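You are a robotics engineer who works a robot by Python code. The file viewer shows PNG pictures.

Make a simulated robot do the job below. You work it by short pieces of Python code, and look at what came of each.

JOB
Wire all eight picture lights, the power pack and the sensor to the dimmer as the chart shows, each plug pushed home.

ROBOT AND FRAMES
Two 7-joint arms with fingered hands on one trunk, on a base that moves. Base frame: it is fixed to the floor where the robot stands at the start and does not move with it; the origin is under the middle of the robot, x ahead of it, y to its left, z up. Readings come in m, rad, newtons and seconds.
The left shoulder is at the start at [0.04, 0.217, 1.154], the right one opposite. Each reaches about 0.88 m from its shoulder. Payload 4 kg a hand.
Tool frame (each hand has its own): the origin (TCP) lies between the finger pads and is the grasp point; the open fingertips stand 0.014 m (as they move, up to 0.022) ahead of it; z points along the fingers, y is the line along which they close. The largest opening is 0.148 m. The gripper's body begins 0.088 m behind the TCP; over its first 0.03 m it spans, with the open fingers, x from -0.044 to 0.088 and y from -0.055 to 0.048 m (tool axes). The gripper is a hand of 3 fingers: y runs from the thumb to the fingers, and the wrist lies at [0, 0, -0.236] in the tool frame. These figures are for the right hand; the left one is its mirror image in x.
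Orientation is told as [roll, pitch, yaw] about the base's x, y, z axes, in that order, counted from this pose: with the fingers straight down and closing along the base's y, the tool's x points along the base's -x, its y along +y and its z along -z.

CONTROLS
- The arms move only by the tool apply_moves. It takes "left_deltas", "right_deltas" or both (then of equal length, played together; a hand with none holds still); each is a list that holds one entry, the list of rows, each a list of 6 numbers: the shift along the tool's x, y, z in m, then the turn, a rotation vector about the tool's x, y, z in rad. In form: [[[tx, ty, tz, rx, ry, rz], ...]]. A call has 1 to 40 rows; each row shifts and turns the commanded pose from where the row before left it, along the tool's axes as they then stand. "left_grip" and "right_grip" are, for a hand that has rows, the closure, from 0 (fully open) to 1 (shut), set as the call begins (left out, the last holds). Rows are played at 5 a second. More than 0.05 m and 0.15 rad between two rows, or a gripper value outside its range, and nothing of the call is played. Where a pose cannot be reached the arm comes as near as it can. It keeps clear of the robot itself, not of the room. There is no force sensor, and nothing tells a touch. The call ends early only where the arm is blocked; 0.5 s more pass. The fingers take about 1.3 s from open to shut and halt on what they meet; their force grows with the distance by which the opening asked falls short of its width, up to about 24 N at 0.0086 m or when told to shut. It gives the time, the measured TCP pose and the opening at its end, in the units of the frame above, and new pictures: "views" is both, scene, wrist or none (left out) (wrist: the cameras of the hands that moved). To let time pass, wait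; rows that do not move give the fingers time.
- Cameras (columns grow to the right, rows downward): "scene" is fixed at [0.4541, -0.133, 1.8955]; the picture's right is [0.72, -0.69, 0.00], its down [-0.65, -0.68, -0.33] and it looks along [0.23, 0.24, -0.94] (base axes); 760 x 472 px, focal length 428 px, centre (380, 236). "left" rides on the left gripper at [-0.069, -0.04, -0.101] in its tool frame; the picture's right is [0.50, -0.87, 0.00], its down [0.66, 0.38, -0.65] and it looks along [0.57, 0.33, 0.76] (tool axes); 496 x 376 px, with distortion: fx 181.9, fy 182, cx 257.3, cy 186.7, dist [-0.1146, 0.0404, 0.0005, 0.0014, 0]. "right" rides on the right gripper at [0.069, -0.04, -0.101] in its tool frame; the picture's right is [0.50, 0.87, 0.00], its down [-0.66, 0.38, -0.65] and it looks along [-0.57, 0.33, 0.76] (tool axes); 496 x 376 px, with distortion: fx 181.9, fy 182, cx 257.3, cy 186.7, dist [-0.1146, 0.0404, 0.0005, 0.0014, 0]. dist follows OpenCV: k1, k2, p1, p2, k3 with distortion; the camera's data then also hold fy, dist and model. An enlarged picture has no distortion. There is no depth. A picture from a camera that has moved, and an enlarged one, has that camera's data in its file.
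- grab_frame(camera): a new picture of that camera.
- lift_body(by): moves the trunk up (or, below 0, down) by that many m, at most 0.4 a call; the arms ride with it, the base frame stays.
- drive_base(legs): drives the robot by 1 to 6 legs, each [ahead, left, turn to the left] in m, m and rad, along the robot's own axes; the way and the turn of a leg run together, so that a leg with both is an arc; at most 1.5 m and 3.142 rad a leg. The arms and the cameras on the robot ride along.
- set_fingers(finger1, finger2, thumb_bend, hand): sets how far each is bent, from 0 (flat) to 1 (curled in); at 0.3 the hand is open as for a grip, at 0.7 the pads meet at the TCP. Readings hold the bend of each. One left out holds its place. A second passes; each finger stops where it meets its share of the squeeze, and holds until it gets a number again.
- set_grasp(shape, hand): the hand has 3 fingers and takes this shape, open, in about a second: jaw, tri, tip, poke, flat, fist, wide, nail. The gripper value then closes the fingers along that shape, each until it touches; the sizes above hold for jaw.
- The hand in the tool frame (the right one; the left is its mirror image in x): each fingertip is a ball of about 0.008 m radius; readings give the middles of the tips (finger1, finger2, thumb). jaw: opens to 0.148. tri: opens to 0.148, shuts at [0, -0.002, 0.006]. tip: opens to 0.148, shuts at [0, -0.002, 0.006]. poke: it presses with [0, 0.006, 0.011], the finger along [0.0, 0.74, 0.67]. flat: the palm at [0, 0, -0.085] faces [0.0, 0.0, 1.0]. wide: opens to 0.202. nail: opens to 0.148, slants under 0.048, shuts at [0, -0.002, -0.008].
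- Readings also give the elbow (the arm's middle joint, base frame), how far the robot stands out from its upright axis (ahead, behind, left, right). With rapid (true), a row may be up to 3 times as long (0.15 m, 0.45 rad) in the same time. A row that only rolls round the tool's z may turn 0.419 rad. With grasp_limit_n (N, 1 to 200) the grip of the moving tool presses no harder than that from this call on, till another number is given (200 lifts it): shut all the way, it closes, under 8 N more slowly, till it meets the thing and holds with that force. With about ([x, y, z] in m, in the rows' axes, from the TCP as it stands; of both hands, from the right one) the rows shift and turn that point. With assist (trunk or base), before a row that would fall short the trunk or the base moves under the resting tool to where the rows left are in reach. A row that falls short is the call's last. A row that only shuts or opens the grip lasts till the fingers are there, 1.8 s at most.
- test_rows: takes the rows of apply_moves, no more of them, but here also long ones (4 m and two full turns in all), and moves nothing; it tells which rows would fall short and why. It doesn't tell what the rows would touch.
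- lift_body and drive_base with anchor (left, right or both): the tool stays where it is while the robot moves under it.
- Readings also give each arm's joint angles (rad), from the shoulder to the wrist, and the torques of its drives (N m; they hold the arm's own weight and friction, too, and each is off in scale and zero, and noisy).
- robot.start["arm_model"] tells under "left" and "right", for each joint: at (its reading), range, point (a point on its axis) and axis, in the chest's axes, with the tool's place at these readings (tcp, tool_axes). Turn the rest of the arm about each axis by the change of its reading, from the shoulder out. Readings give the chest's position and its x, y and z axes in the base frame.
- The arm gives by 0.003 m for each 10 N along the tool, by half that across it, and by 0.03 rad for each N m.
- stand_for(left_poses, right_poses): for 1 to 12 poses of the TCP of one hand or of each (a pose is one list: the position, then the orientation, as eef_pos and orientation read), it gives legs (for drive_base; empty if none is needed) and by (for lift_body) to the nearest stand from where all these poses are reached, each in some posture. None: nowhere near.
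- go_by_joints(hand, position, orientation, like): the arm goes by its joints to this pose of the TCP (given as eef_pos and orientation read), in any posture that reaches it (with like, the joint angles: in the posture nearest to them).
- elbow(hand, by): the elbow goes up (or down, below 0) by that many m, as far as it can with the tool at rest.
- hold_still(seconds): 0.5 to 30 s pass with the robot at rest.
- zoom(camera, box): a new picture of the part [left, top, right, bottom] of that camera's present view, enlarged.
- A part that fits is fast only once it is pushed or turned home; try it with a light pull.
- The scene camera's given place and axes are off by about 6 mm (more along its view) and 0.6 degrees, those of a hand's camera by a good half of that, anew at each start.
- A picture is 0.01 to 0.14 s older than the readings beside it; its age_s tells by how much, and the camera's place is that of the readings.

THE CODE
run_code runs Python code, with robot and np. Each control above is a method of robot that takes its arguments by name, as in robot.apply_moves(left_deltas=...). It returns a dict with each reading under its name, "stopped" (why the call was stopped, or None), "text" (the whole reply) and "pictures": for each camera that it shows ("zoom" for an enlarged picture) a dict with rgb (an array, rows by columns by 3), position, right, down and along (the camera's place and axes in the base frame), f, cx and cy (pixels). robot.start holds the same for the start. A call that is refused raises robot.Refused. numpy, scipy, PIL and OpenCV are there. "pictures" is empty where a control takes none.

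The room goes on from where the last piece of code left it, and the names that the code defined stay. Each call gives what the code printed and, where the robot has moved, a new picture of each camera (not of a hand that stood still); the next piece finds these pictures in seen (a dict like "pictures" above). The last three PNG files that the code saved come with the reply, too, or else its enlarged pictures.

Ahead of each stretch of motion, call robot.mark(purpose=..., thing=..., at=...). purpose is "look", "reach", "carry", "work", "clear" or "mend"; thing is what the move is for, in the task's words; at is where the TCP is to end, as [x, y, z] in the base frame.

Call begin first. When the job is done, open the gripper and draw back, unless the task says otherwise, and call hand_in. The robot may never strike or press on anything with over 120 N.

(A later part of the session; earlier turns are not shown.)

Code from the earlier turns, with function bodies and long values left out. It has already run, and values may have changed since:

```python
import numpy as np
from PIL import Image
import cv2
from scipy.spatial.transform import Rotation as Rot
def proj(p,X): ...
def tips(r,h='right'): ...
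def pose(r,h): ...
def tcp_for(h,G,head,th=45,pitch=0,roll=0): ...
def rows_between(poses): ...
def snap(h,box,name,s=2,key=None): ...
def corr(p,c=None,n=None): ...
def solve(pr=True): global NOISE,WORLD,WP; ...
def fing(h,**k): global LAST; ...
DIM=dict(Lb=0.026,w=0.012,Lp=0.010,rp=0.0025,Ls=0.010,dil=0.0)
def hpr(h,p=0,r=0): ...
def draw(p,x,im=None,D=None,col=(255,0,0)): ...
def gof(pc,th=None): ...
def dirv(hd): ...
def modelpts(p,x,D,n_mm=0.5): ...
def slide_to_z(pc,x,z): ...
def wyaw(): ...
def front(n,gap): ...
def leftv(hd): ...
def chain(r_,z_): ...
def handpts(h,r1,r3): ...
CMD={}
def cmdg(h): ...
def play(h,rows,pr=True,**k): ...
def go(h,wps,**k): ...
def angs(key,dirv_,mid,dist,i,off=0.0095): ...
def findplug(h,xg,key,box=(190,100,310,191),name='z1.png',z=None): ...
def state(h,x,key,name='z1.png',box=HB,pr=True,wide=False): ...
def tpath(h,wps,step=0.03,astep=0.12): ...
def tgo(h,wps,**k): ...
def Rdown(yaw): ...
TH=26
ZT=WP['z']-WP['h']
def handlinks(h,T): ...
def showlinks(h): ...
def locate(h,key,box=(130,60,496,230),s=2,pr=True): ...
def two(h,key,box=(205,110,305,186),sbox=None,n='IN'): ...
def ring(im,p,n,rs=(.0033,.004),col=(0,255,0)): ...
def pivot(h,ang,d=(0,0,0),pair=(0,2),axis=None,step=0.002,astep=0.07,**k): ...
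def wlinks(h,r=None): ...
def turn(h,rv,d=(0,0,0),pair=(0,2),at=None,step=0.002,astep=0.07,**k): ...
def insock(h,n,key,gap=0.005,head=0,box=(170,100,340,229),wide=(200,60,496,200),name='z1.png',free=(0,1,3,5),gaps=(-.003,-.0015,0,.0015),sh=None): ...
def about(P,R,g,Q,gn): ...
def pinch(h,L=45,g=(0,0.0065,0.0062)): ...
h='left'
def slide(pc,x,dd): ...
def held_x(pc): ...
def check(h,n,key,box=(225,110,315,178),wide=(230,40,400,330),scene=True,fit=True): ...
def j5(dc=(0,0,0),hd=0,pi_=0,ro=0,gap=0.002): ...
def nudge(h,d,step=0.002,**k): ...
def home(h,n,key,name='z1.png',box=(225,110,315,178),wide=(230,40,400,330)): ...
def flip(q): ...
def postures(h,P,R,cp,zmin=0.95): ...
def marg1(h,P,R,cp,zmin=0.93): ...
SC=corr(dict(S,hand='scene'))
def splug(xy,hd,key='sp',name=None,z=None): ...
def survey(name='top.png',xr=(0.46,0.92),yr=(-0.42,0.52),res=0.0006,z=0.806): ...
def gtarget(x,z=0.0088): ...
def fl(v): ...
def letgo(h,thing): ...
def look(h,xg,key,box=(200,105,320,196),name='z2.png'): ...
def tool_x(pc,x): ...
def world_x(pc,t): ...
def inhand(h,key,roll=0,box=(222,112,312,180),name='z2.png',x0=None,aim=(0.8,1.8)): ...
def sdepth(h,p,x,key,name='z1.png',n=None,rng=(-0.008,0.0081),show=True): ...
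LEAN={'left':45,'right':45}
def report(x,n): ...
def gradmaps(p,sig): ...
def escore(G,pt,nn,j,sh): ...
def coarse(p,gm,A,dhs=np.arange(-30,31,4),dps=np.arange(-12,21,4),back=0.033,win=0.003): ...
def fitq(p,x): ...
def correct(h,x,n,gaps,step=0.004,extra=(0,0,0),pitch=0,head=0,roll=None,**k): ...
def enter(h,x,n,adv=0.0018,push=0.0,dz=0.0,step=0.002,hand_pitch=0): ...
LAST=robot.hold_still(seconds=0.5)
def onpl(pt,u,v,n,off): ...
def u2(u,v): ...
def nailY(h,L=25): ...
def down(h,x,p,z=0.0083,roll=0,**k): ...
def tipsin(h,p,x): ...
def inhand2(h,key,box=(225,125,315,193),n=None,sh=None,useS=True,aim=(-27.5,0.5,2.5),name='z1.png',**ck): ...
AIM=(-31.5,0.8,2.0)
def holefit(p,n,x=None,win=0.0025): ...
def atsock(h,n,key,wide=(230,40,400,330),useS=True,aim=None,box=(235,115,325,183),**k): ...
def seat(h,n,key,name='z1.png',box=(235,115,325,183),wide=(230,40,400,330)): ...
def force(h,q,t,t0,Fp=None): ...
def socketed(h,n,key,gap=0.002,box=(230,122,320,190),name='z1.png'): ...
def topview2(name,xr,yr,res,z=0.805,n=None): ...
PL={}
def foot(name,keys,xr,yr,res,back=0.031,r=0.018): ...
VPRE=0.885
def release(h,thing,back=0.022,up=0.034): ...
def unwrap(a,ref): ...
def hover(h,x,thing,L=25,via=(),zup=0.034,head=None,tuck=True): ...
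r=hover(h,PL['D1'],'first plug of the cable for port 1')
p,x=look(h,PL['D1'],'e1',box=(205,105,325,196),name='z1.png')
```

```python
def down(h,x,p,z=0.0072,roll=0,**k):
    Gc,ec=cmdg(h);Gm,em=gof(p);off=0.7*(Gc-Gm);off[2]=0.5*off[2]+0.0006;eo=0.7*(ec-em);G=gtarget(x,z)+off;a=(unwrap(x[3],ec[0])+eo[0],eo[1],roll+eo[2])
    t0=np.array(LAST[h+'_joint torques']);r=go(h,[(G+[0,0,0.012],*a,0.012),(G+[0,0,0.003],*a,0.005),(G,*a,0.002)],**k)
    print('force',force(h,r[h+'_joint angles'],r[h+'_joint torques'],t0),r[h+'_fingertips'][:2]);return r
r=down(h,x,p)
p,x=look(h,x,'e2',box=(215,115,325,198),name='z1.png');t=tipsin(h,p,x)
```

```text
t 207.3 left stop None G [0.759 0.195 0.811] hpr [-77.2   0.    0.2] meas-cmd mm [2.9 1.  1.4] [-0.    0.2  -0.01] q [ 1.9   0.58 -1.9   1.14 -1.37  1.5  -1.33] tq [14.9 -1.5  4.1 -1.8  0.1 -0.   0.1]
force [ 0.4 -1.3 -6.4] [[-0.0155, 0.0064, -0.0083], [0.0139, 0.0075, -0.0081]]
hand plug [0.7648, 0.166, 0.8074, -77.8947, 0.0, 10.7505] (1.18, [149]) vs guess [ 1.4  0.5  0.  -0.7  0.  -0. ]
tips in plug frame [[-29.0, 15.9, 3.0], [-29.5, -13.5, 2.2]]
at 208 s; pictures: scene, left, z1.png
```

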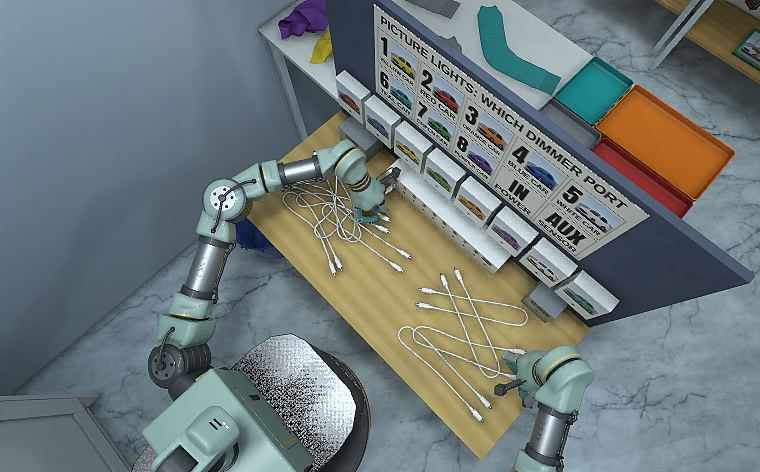

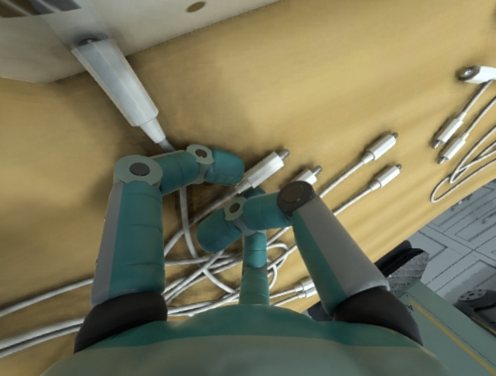

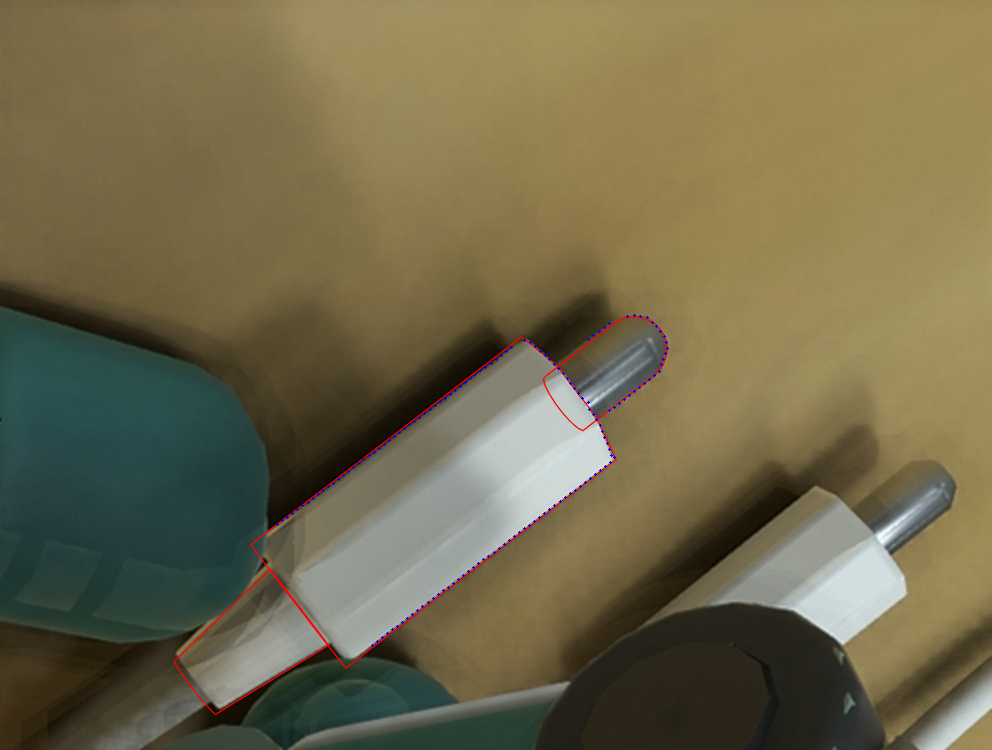

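```python
def close(h,key):
    r=fing(h,finger1=0.92,finger2=0.92);T=np.array(r[h+'_fingertips']);print(T[:2].tolist(),'tip distance',round(np.linalg.norm(T[0]-T[1])*1e3,1))
    return inhand2(h,key,useS=False,aim=AIM)
p,x=close(h,'e3')
```

```text
bend [0.75, 0.75, 1.0] r [0.009 0.009 0.028] z [-0.012 -0.012 -0.041] pair dist 0.0398
[[-0.0089, 0.0024, -0.0118], [0.0091, 0.0019, -0.0122]] tip distance 18.0
score 2267 mono tips mid [-32.8  -0.2   2.4] grip slide 0.7 in hand: yaw,pitch [  0.1 -11.3] fit (0.13, [159]) tips [[-33.0, 9.0, 2.5], [-32.6, -9.0, 3.0]] F z 15.2
at 210 s; pictures: scene, z1.png
```

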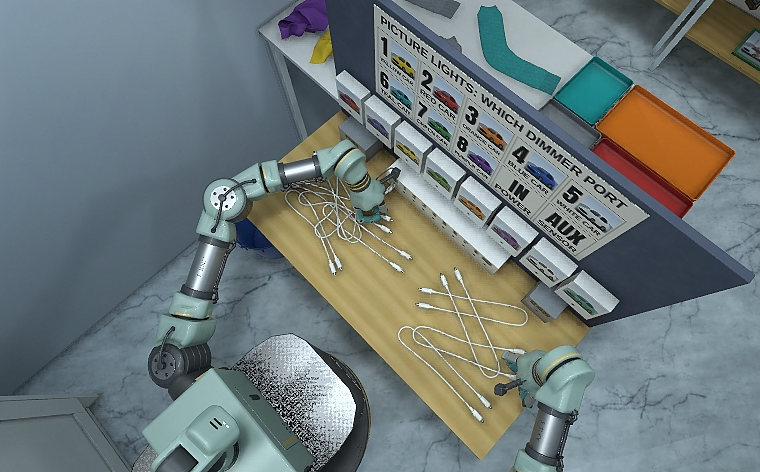

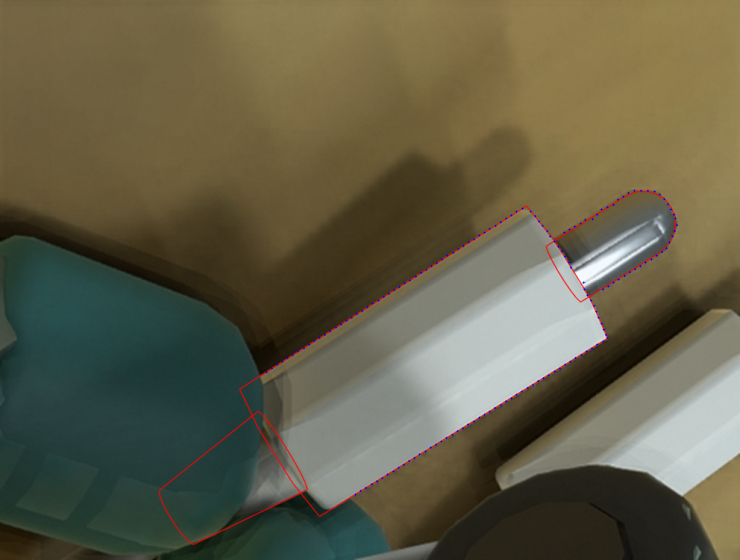

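```python
def carry(h,n,thing,via=(),gap=0.004,pitch=0,lift=0.02,extra=(0,0,0),step=0.025,astep=0.13):
    G0,e0=cmdg(h);Ft=front(n,gap)+np.array(extra)+BIAS[h];robot.mark(purpose='carry',thing=thing,at=fl(tcp_for(h,Ft,wyaw(),TH,pitch)[0]))
    hd=unwrap(wyaw(),0);w=[(G0+[0,0,lift*0.6],e0[0]*0.95+hd*0.05,e0[1],e0[2],0.008)]+list(via)
    w+=[(Ft-0.016*dirv(hd)+[0,0,0.003],hd*0.93+e0[0]*0.07,pitch,0,step),(Ft,hd,pitch,0,0.007)]
    r=go(h,w,astep=astep);T=np.array(r[h+'_fingertips']);print(T[:2].tolist(),'tip distance',round(np.linalg.norm(T[0]-T[1])*1e3,1),'elbow',r[h+'_elbow']);return r
BIAS={'left':np.array([0,0,0.003]),'right':np.zeros(3)}
r=carry(h,'1','first plug of the cable for port 1',pitch=-7)
p,x=atsock(h,'1','e4')
```

```text
t 213.1 left stop None G [0.832 0.186 0.83 ] hpr [ 0.9 -6.4  0.1] meas-cmd mm [ 0.5 -0.5 -2.4] [0.2  0.59 0.07] q [ 2.02  0.41 -2.06  1.23 -1.72  1.4   0.36] tq [19.2 -0.5  5.5 -3.6 -0.3 -0.4  0.2]
[[-0.0089, 0.0024, -0.0118], [0.0091, 0.0019, -0.0122]] tip distance 18.0 elbow [0.4841, 0.3437, 1.0631]
score 1792 mono tips mid [-32.4  -0.1   2.2] grip slide 0.8 in hand: yaw,pitch [ -0.3 -14. ] fit (0.18, [151]) tips [[-32.7, 9.1, 2.3], [-32.2, -8.9, 2.8]] F z 29.7
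locate [-0.3  1.7 -0.5] hole [ 0.   0.2 -0.1] 598 scene hole [0.1 0.1 0. ] 546 scene slide 2.0 score 194 79
tip-socket [-4.   1.6  3.2] F-socket [-13.2   1.7   1.7] head,pitch -0.2 -9.2
at 213 s; pictures: scene, left, z1.png
```

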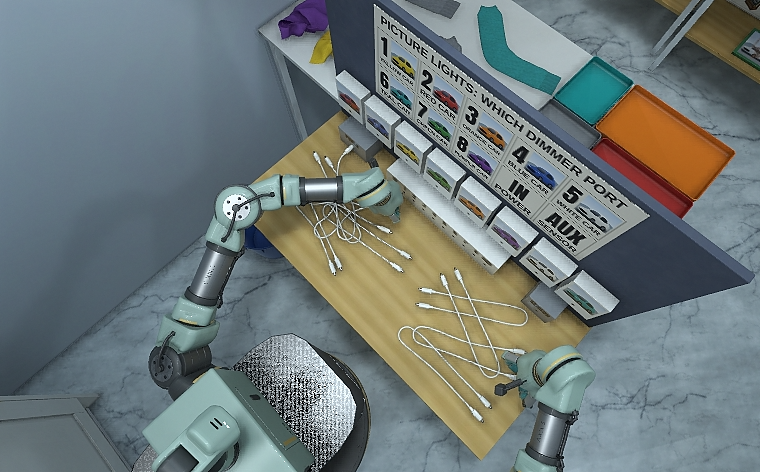

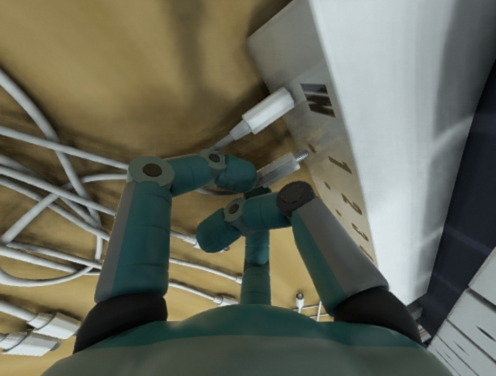

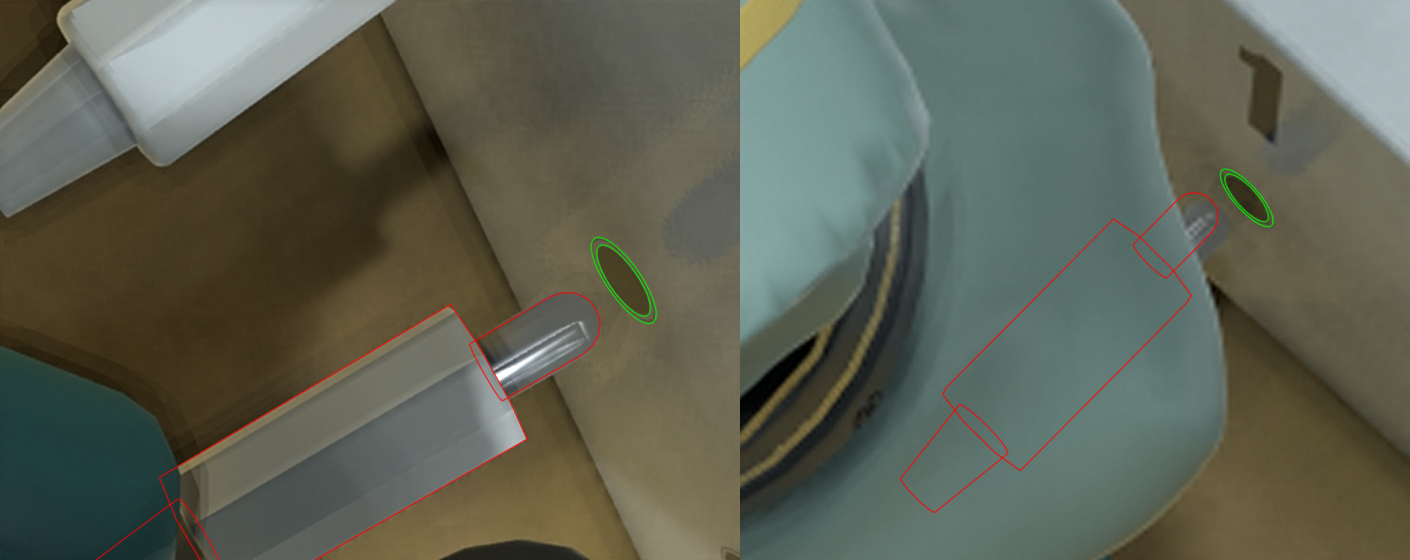

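```python
SB={'left':0.0024,'right':0.0024}
def atsock(h,n,key,wide=(230,40,400,330),useS=True,aim=None,box=(235,120,325,188),**k):
    import os
    if h=='right':wide=(496-wide[2]+18,wide[1],496-wide[0]+18,wide[3])
    sh,q=locate(h,key+'w',box=wide,pr=False)
    p,x=inhand2(h,key,n=n,sh=sh,useS=False,aim=aim or AIM,box=box,name='tmp.png',**k);os.remove('tmp.png')
    e,sc=holefit(p,n,x);print('locate',(sh*1e3).round(1),'hole',(e*1e3).round(1),round(sc),end=' ')
    if sc>60:p['position']=p['position']+e;x[:3]+=e
    uv=proj(SC,x[:3])[0];b=corr(snap('scene',[uv[0]-20,uv[1]-12,uv[0]+16,uv[1]+14],None,s=2,key=key+'s'))
    es,ss=holefit(b,n,x,win=0.0015);print('scene hole',(es*1e3).round(1),round(ss),end=' ')
    if ss>150:b['position']=b['position']+es
    G=gradmaps(b,2.5);ds=np.arange(-0.003,0.0061,0.0002);S_=[]
    for dd in ds:
        (pt,nn,j),m=modelpts(b,slide(p,x,dd),DIM);S_.append(escore(G,pt,nn,j,np.zeros((1,2)))[0])
    i=int(np.argmax(S_));print('scene slide',round(ds[i]*1e3,1),'score',round(S_[i]),round(np.median(S_)),end=' ')
    good=useS and 0<i<len(ds)-1 and S_[i]>2*np.median(S_) and (S_[i]>700 or (S_[i]>150 and abs(ds[i]-SB[h])<0.0016))
    x=slide(p,x,ds[i] if good else SB[h]);print('(scene used)' if good else '(bias used)')
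    im=ring(draw(b,x),b,n);c=proj(b,x[:3])[0].astype(int);im=im[max(0,c[1]-330):c[1]+380,max(0,c[0]-520):c[0]+330]
    Image.fromarray(np.hstack([cv2.resize(ring(draw(p,x),p,n),(740,560),interpolation=cv2.INTER_AREA),cv2.resize(im,(int(im.shape[1]*560/im.shape[0]),560),interpolation=cv2.INTER_AREA)])).save('z1.png')
    report(x,n);return p,x
Z0={}
def frc(h):
    f=force(h,LAST[h+'_joint angles'],LAST[h+'_joint torques'],Z0[h]);print('force',f);return f
def insert(h,x,n,thing,lean=26,push=True,yawback=0.6):
    """tip into the hole, tail onto the socket's axis with the hand leaned as asked, then push home"""
    W=hpr(wyaw());X=WORLD[n];u=hpr(x[3],x[4])[:,0];tipc=x[:3]+u*0.0068;tail=x[:3]-u*0.032;Z0[h]=np.array(LAST[h+'_joint torques'])
    Pc,Rc=CMD[h];Pm,Rm=pose(LAST,h);T=np.array(LAST[h+'_fingertips']);tl=(T[0]+T[1])/2;T0=Pc+Rc@tl
    zt=Rm[:,2];ln=np.degrees(np.arcsin(zt@dirv(x[3])));y_=-Rm[:,1];hh=np.degrees(np.arctan2(y_[1],y_[0]))
    dh=(wyaw()-x[3])*(1-yawback)+(wyaw()-hh)*yawback
    R2=Rot.from_rotvec(W[:,1]*np.radians(ln-max(lean,ln-x[4]*0+min(0,x[4])*0) if False else ln-max(lean,ln+min(x[4],0)*0))).as_matrix()@hpr(dh)@Rc
    d1=X+W[:,0]*0.0006-tipc;T1=T0+d1;T01=T1-W[:,0]*min(0.0042,max(0.0,d1@W[:,0]-0.0005))
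    T2=T0+(X+W[:,0]*(0.0006+0.0018-0.0388)+[0,0,0.0006]-tail);a=W[:,0]
    wps=[(T01-Rc@tl,Rc,0.003),(T1-Rc@tl,Rc,0.0022),(T2-R2@tl,R2,0.002)]
    INS[h]=(T2,R2,tl)
    if push:wps+=[(T2+a*0.0065+[0,0,0.0026]-R2@tl,R2,0.0028),(T2+a*0.0125+[0,0,0.0029]-R2@tl,R2,0.003),(T2+a*0.0168+[0,0,0.0036]-R2@tl,R2,0.0025)]
    robot.mark(purpose='work',thing=thing,at=fl(T2+a*0.008-R2@tl));print('lean now',round(ln,1),'hand heading',round(hh-wyaw(),1))
    r=tgo(h,wps,astep=0.05);print(r[h+'_fingertips'][:2]);frc(h);return r
def pushon(h):
    T2,R2,tl=INS[h];a=dirv(wyaw())
    r=tgo(h,[(T2+a*0.0065+[0,0,0.0026]-R2@tl,R2,0.0028),(T2+a*0.0125+[0,0,0.0029]-R2@tl,R2,0.003),(T2+a*0.0168+[0,0,0.0036]-R2@tl,R2,0.0025)]);print(r[h+'_fingertips'][:2]);frc(h);return r
INS={}
p,x=atsock(h,'1','e4')
r=insert(h,x,'1','plug into port 1',push=False)
p,x=atsock(h,'1','e5',box=(230,120,320,188))
```

```text
score 1889 mono tips mid [-32.5   0.    2.2] grip slide 0.7 in hand: yaw,pitch [ -0.3 -14.1] fit (0.17, [159]) tips [[-32.7, 9.2, 2.3], [-32.2, -8.8, 2.7]] F z 29.8
locate [-0.3  1.8 -0.4] hole [-0.   0.1 -0.1] 590 scene hole [0.1 0.1 0. ] 549 scene slide 2.0 score 191 83 (scene used)
tip-socket [-3.7  0.5  1.7] F-socket [-12.9   0.5   0.2] head,pitch -0.2 -9.3
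lean now 20.1 hand heading 0.1
t 215.3 None tcp [0.813 0.186 0.824] meas-cmd [-1.   0.7 -3.2] tq [20.6  0.1  6.6 -4.  -0.8 -1.   0.2]
[[-0.0076, 0.0044, -0.0117], [0.0094, 0.0037, -0.0117]]
force [ 2.2 -0.5  2.2]
score 1934 mono tips mid [-33.7  -0.4   2.7] grip slide 0.8 in hand: yaw,pitch [-1.4  2.3] fit (0.38, [154]) tips [[-34.3, 8.3, 2.8], [-33.3, -8.7, 3.2]] F z 26.6
locate [ 0.7  0.6 -0.6] hole [-0.6  0.5 -0.4] 233 scene hole [-0.1  0.2  0. ] 125 scene slide -1.6 score 678 264 (bias used)
tip-socket [ 3.7 -2.5 -3.8] F-socket [-5.6 -2.3 -3.6] head,pitch -1.5 1.2
at 215 s; pictures: scene, left, z1.png
```

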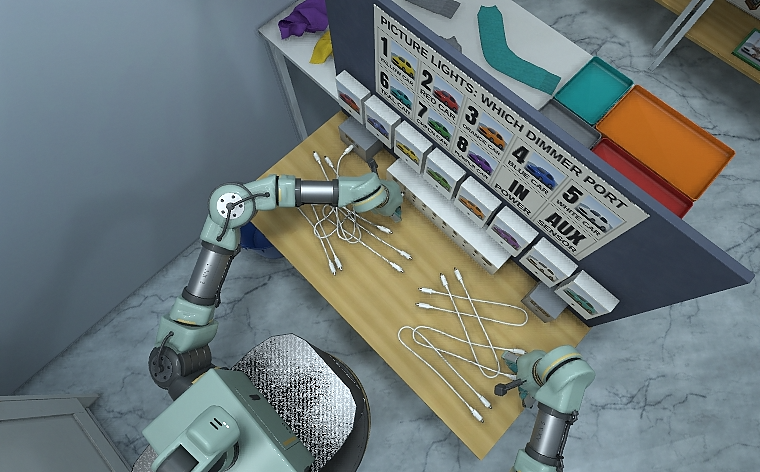

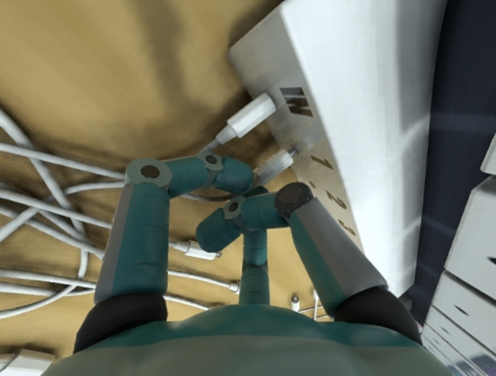

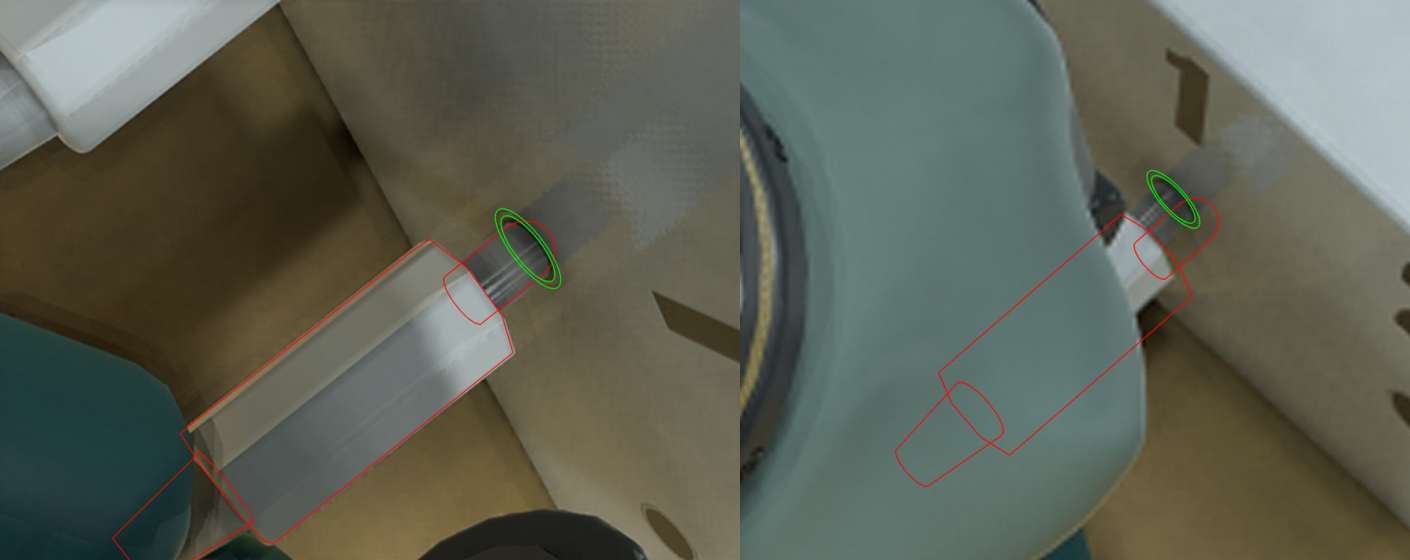

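```python
T2,R2,tl=INS[h];INS[h]=(T2+[0,0.0005,0.0012],R2,tl)
r=pushon(h)
p,x=socketed(h,'1','e6')
```

```text
t 217.2 None tcp [0.825 0.186 0.829] meas-cmd [-6.  -0.1 -2.5] tq [21.   0.4  6.4 -7.7 -2.6 -3.6  0.1]
[[-0.0091, 0.0095, -0.0117], [0.0082, 0.0095, -0.0109]]
force [18.5 -0.8  0.5]
hand view: F-socket [ 0.1 -0.3  0. ] head 1.7 score 1227
at 217 s; pictures: scene, left, z1.png
```

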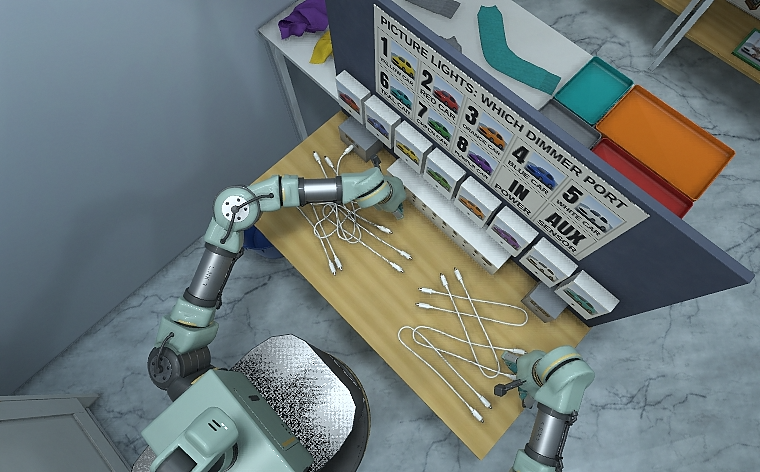

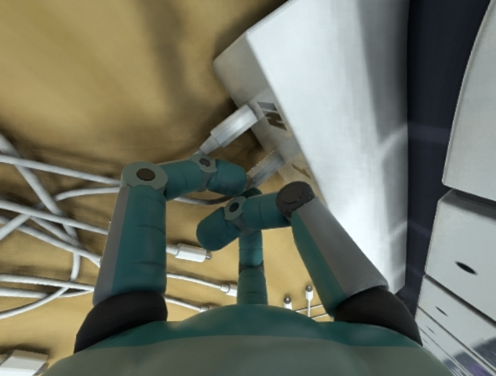

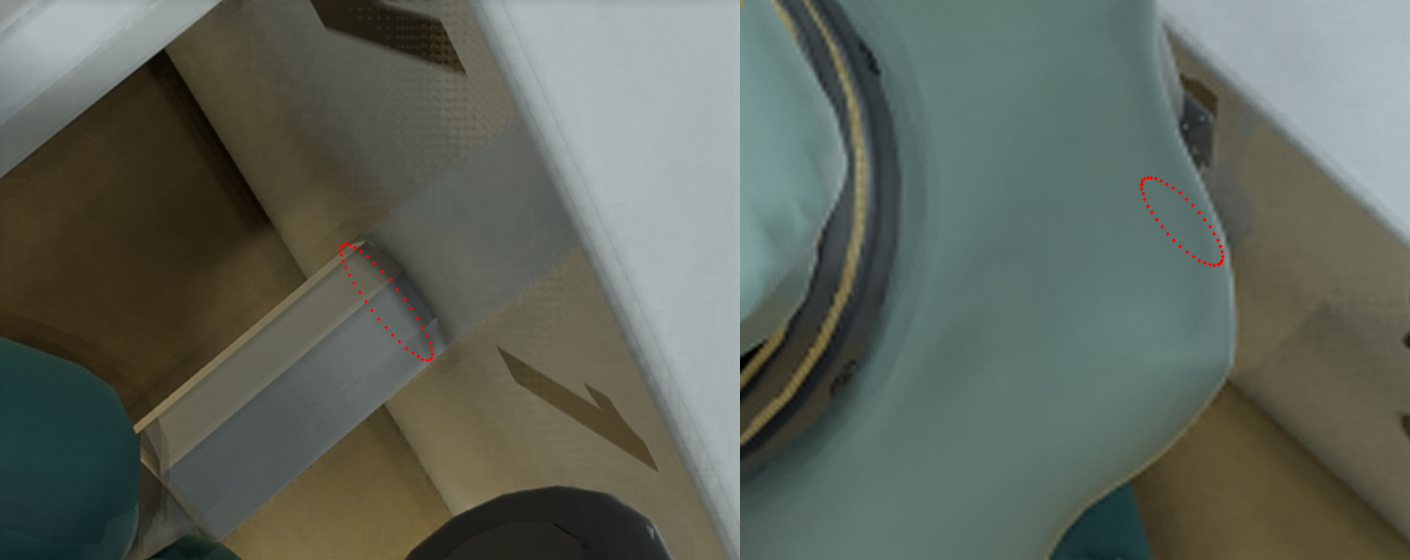

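```python
def pull(h,n,thing,key):
    T2,R2,tl=INS[h];Pt=T2+dirv(wyaw())*0.0015-R2@tl;robot.mark(purpose='work',thing='light pull on the '+thing,at=fl(Pt))
    r=tgo(h,[(Pt,R2,0.005)]);frc(h);return socketed(h,n,key)
p,x=pull(h,'1','plug in port 1','e7')
TV=topview2('top.png',(0.50,0.87),(-0.02,0.50),0.00045)
```

```text
t 218.5 None tcp [0.818 0.186 0.826] meas-cmd [ 2.8  0.  -2.5] tq [20.2 -0.   6.2 -2.6  0.3  0.3  0.1]
force [-5.8  0.1  2.7]
hand view: F-socket [ 0.4 -0.7  0. ] head 1.1 score 1696
at 219 s; pictures: scene, left, z1.png, top.png
```

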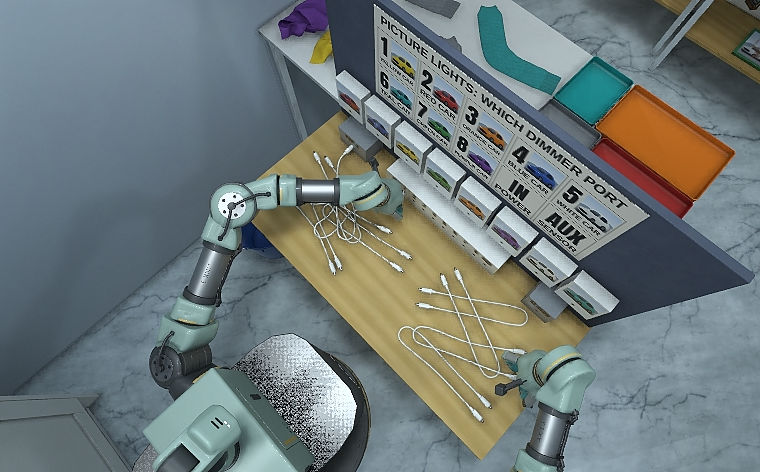

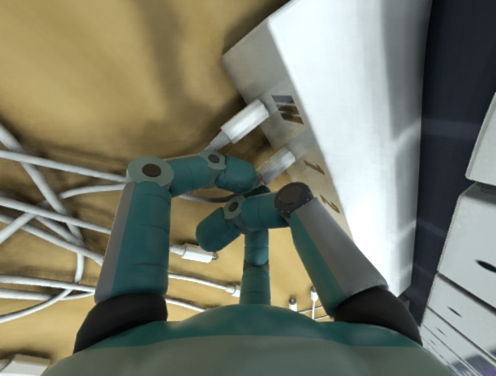

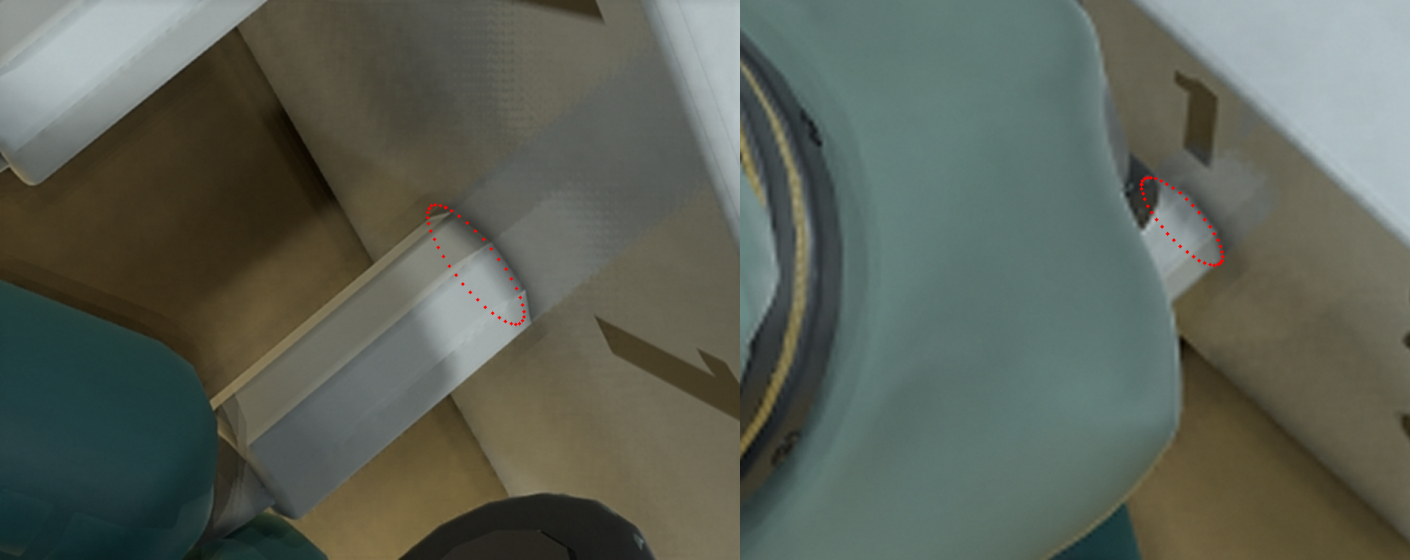

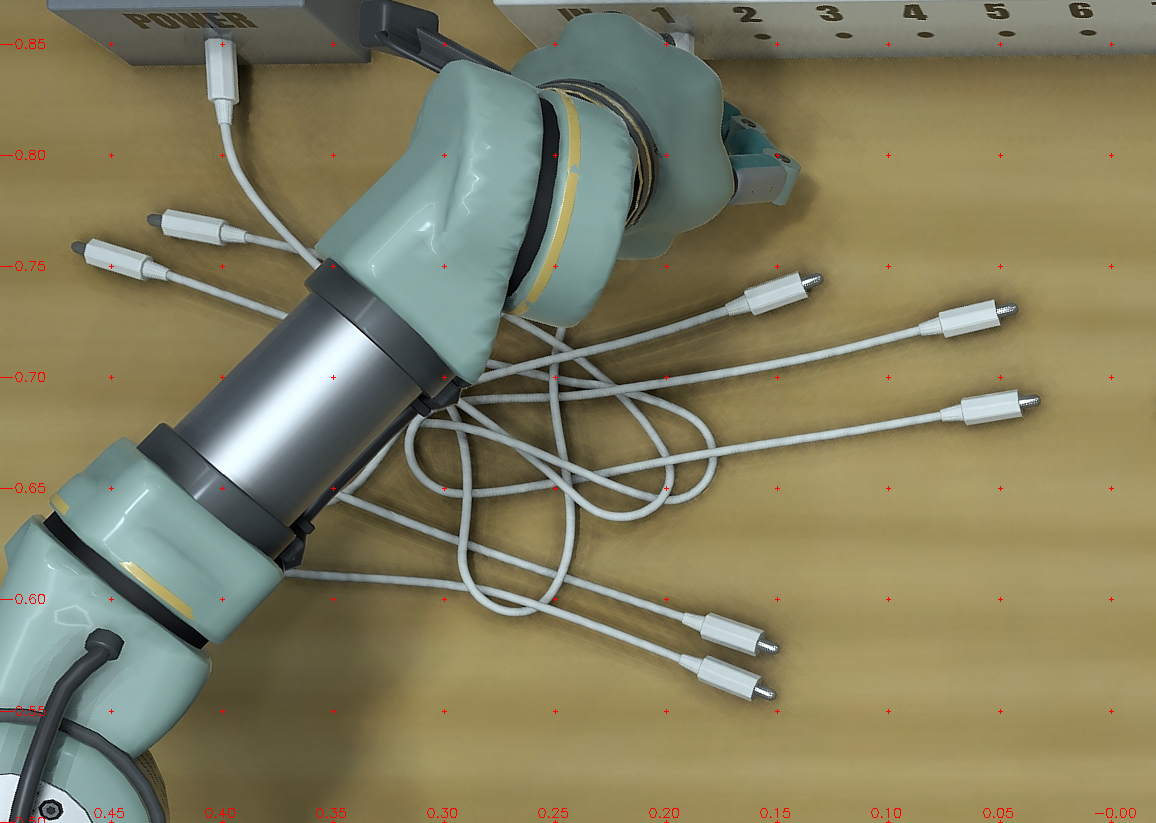

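```python
def pull(h,n,thing,key):
    T2,R2,tl=INS[h];Pt=T2+dirv(wyaw())*0.003+[0,0,-0.001]-R2@tl;robot.mark(purpose='work',thing='light pull on the '+thing,at=fl(Pt))
    r=tgo(h,[(Pt,R2,0.005)]);frc(h);return socketed(h,n,key)
cp=np.array(LAST['chest position']);nailY(h,25)
for L in(25,30):
    nailY(h,L);print(L,postures(h,*tcp_for(h,gtarget(PL['A1'],0.04),124,TH),cp,zmin=0.93))
nailY(h,25);P,R=CMD[h];P1,R1=tcp_for(h,np.r_[0.73,0.30,0.88],62,TH);P2,R2=tcp_for(h,gtarget(PL['A1'],0.04),124,TH)
print(robot.test_rows(left_deltas=[rows_between([(P,R),(P+[-0.02,0,0.03],R),(P1,R1),(P2,R2)])])['text'])
```

```text
25 {1: (0.44, array([ 2. ,  0.6, -2.1,  1.1, -2.3,  2.4,  1.6])), -1: (0.44, array([ 2. ,  0.6, -2.1,  1.1,  0.8, -2.4, -1.6]))}
30 {1: (0.4, array([ 2. ,  0.6, -2.2,  1.1, -2.3,  2.5,  1.5])), -1: (0.4, array([ 2. ,  0.6, -2.2,  1.1,  0.8, -2.5, -1.6]))}
every row is in reach
left fingertips at the last pose, as now bent (base frame): [[0.666, 0.406, 0.844], [0.68, 0.416, 0.844], [0.692, 0.382, 0.86]]
at 219 s; pictures: scene
```

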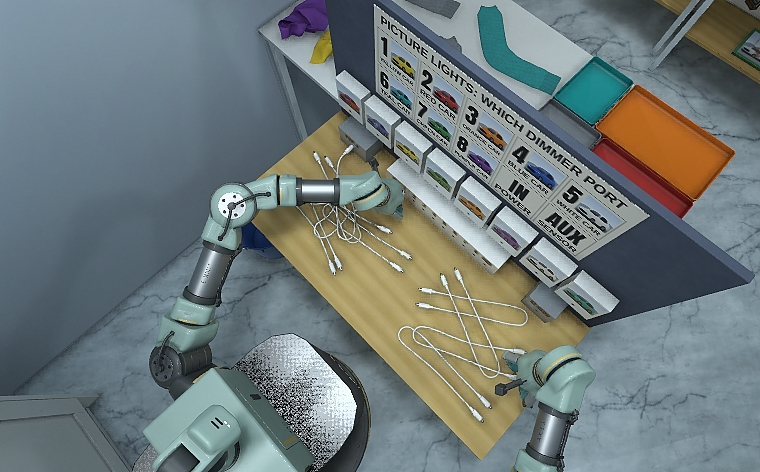

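```python
release(h,'plug in port 1')
VPRE=0.905
r=hover(h,PL['A1'],'first plug of the cable for port 2',L=22)
p,x=look(h,PL['A1'],'f1',box=(185,95,335,209),name='z1.png');t=tipsin(h,p,x)
```

```text
bend [0.66, 0.66, 1.0] r [0.017 0.018 0.027] z [ 0.004  0.004 -0.04 ] pair dist 0.0495
t 225.5 left stop None G [0.676 0.406 0.843] hpr [124.5  -0.2   0.1] meas-cmd mm [-0.2  1.9 -1.2] [ 0.39 -0.23  0.11] q [ 2.1   0.62 -2.22  1.14 -2.09  2.25  1.69] tq [17.1 -3.3  4.6 -3.3 -0.2 -0.   0.1]
bend [0.71, 0.71, 0.59] r [0.016 0.016 0.015] z [-0.008 -0.008 -0.008] pair dist 0.0263
bend [0.71, 0.71, 0.98] r [0.016 0.016 0.026] z [-0.008 -0.008 -0.036] pair dist 0.0366
elbow [0.4469, 0.4095, 1.0717]
hand plug [0.6504, 0.4357, 0.8074, 126.1127, 0.0, 7.5437] (1.13, [69]) vs guess [-6.9  3.5  0.   2.   0.   0. ]
tips in plug frame [[-38.7, 10.3, 33.9], [-41.1, -16.5, 34.1]]
at 227 s; pictures: scene, left, z1.png
```

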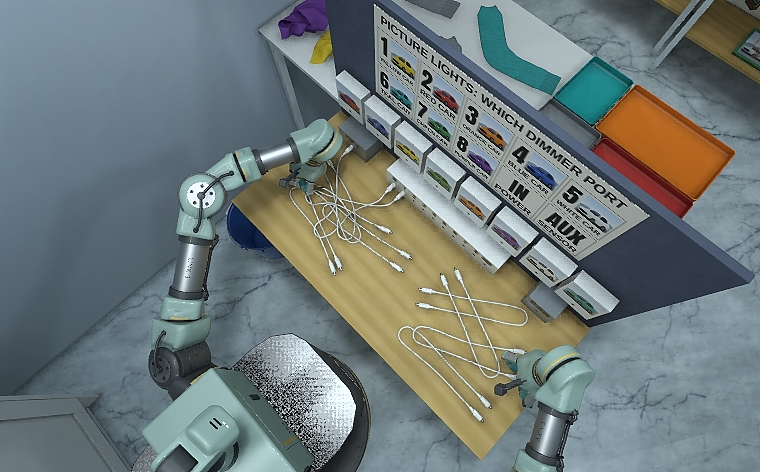

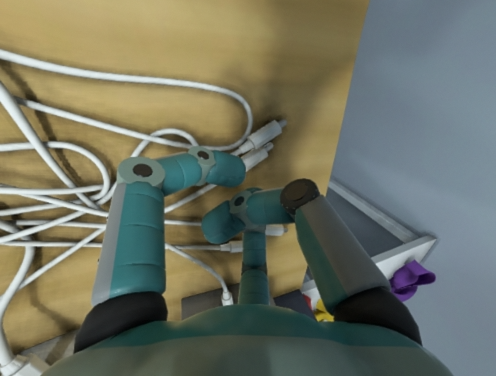

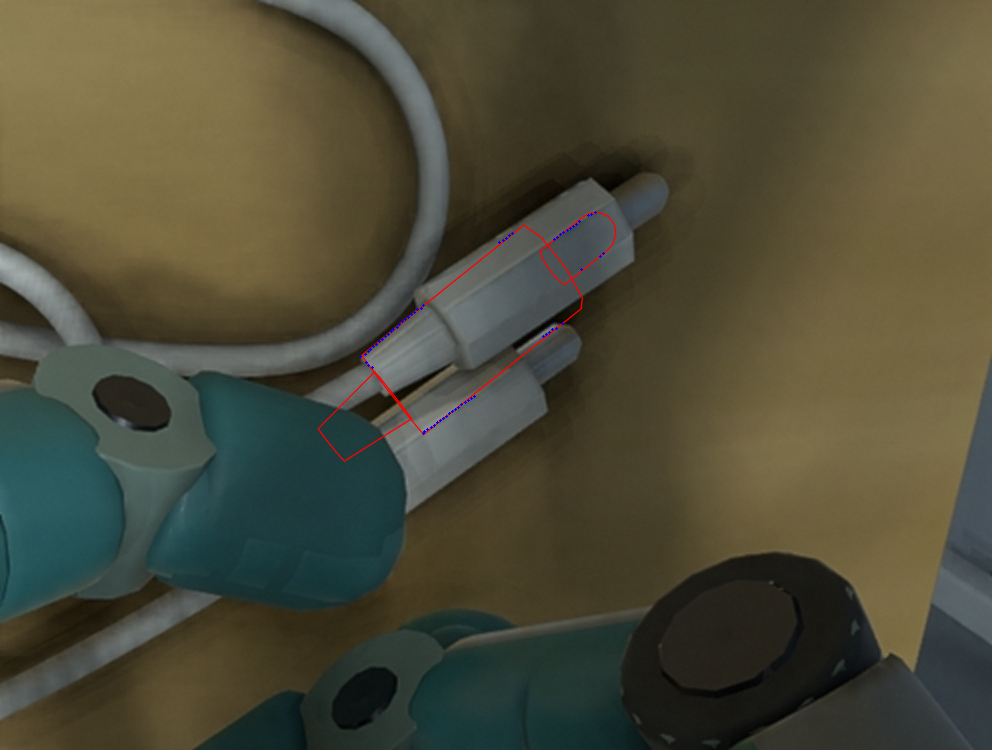

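```python
TV=topview2('top.png',(0.55,0.87),(0.10,0.52),0.0003)
p=snap(h,(0,0,400,303),'z1.png',s=2)
```

```text
at 227 s; pictures: top.png, z1.png
```

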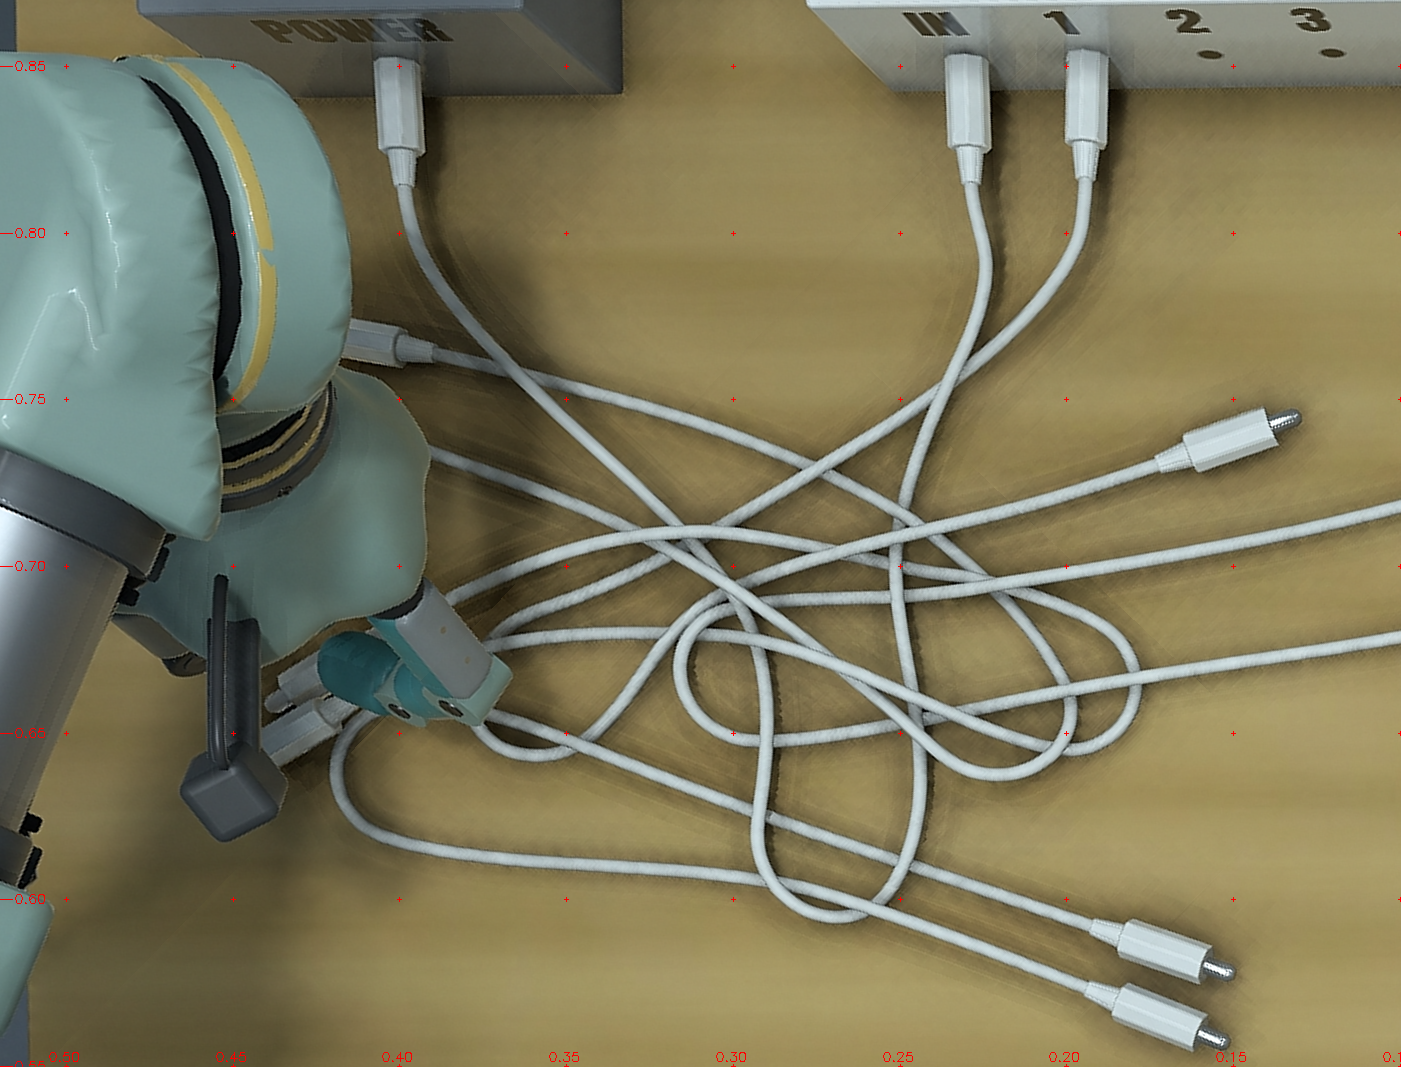

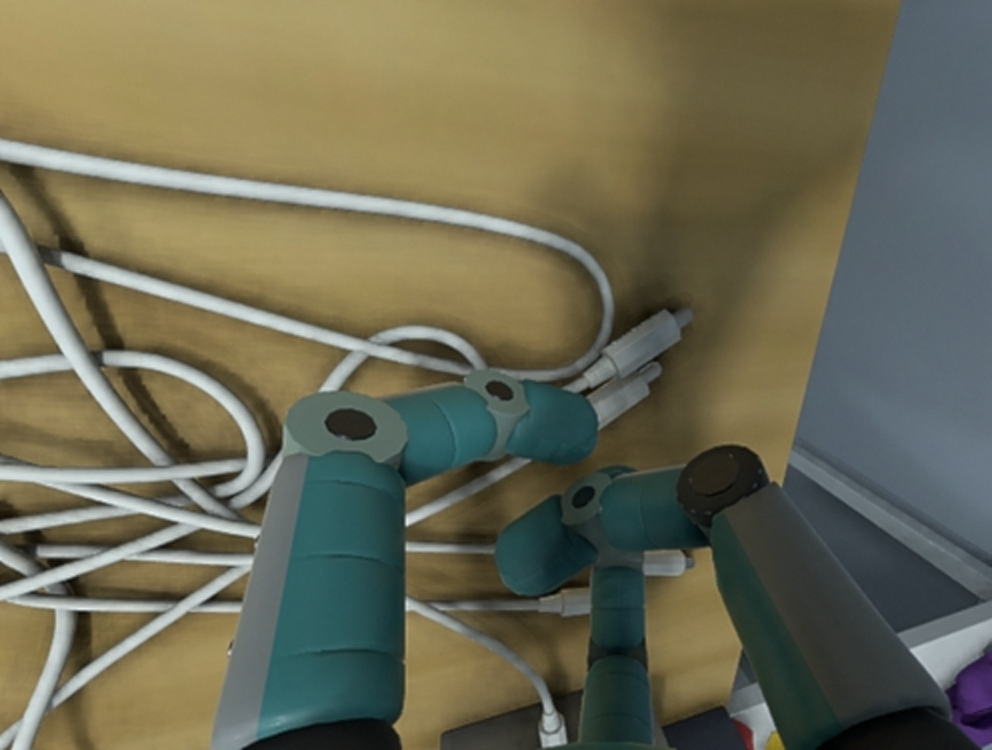

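```python
PL['B1']=np.r_[0.7685,0.4255,ZT+.006,84,0,0]
nailY(h,22);G=gtarget(PL['B1'],0.0083);robot.mark(purpose='reach',thing='first plug of the cable for the red light',at=fl(tcp_for(h,G,84,TH)[0]))
r=go(h,[(G+[0,0,0.04]-0.004*dirv(84),84,0,0,0.025)])
p,x=look(h,PL['B1'],'f2',box=(185,95,335,209),name='z1.png');t=tipsin(h,p,x)
```

```text
t 228.4 left stop None G [0.765 0.393 0.848] hpr [84.   0.2  0.2] meas-cmd mm [-0.3  0.7 -1.8] [0.01 0.17 0.23] q [ 2.02  0.49 -2.17  0.89 -2.05  1.97  1.09] tq [19.7 -1.1  4.4 -3.  -0.4 -0.3  0.2]
hand plug [0.7709, 0.4253, 0.8074, 79.84, 0.0, -15.073] (0.23, [164]) vs guess [ 2.4 -0.2  0.  -4.2  0.  -0. ]
tips in plug frame [[-33.3, 14.2, 38.7], [-32.8, -12.8, 38.9]]
at 228 s; pictures: scene, left, z1.png
```

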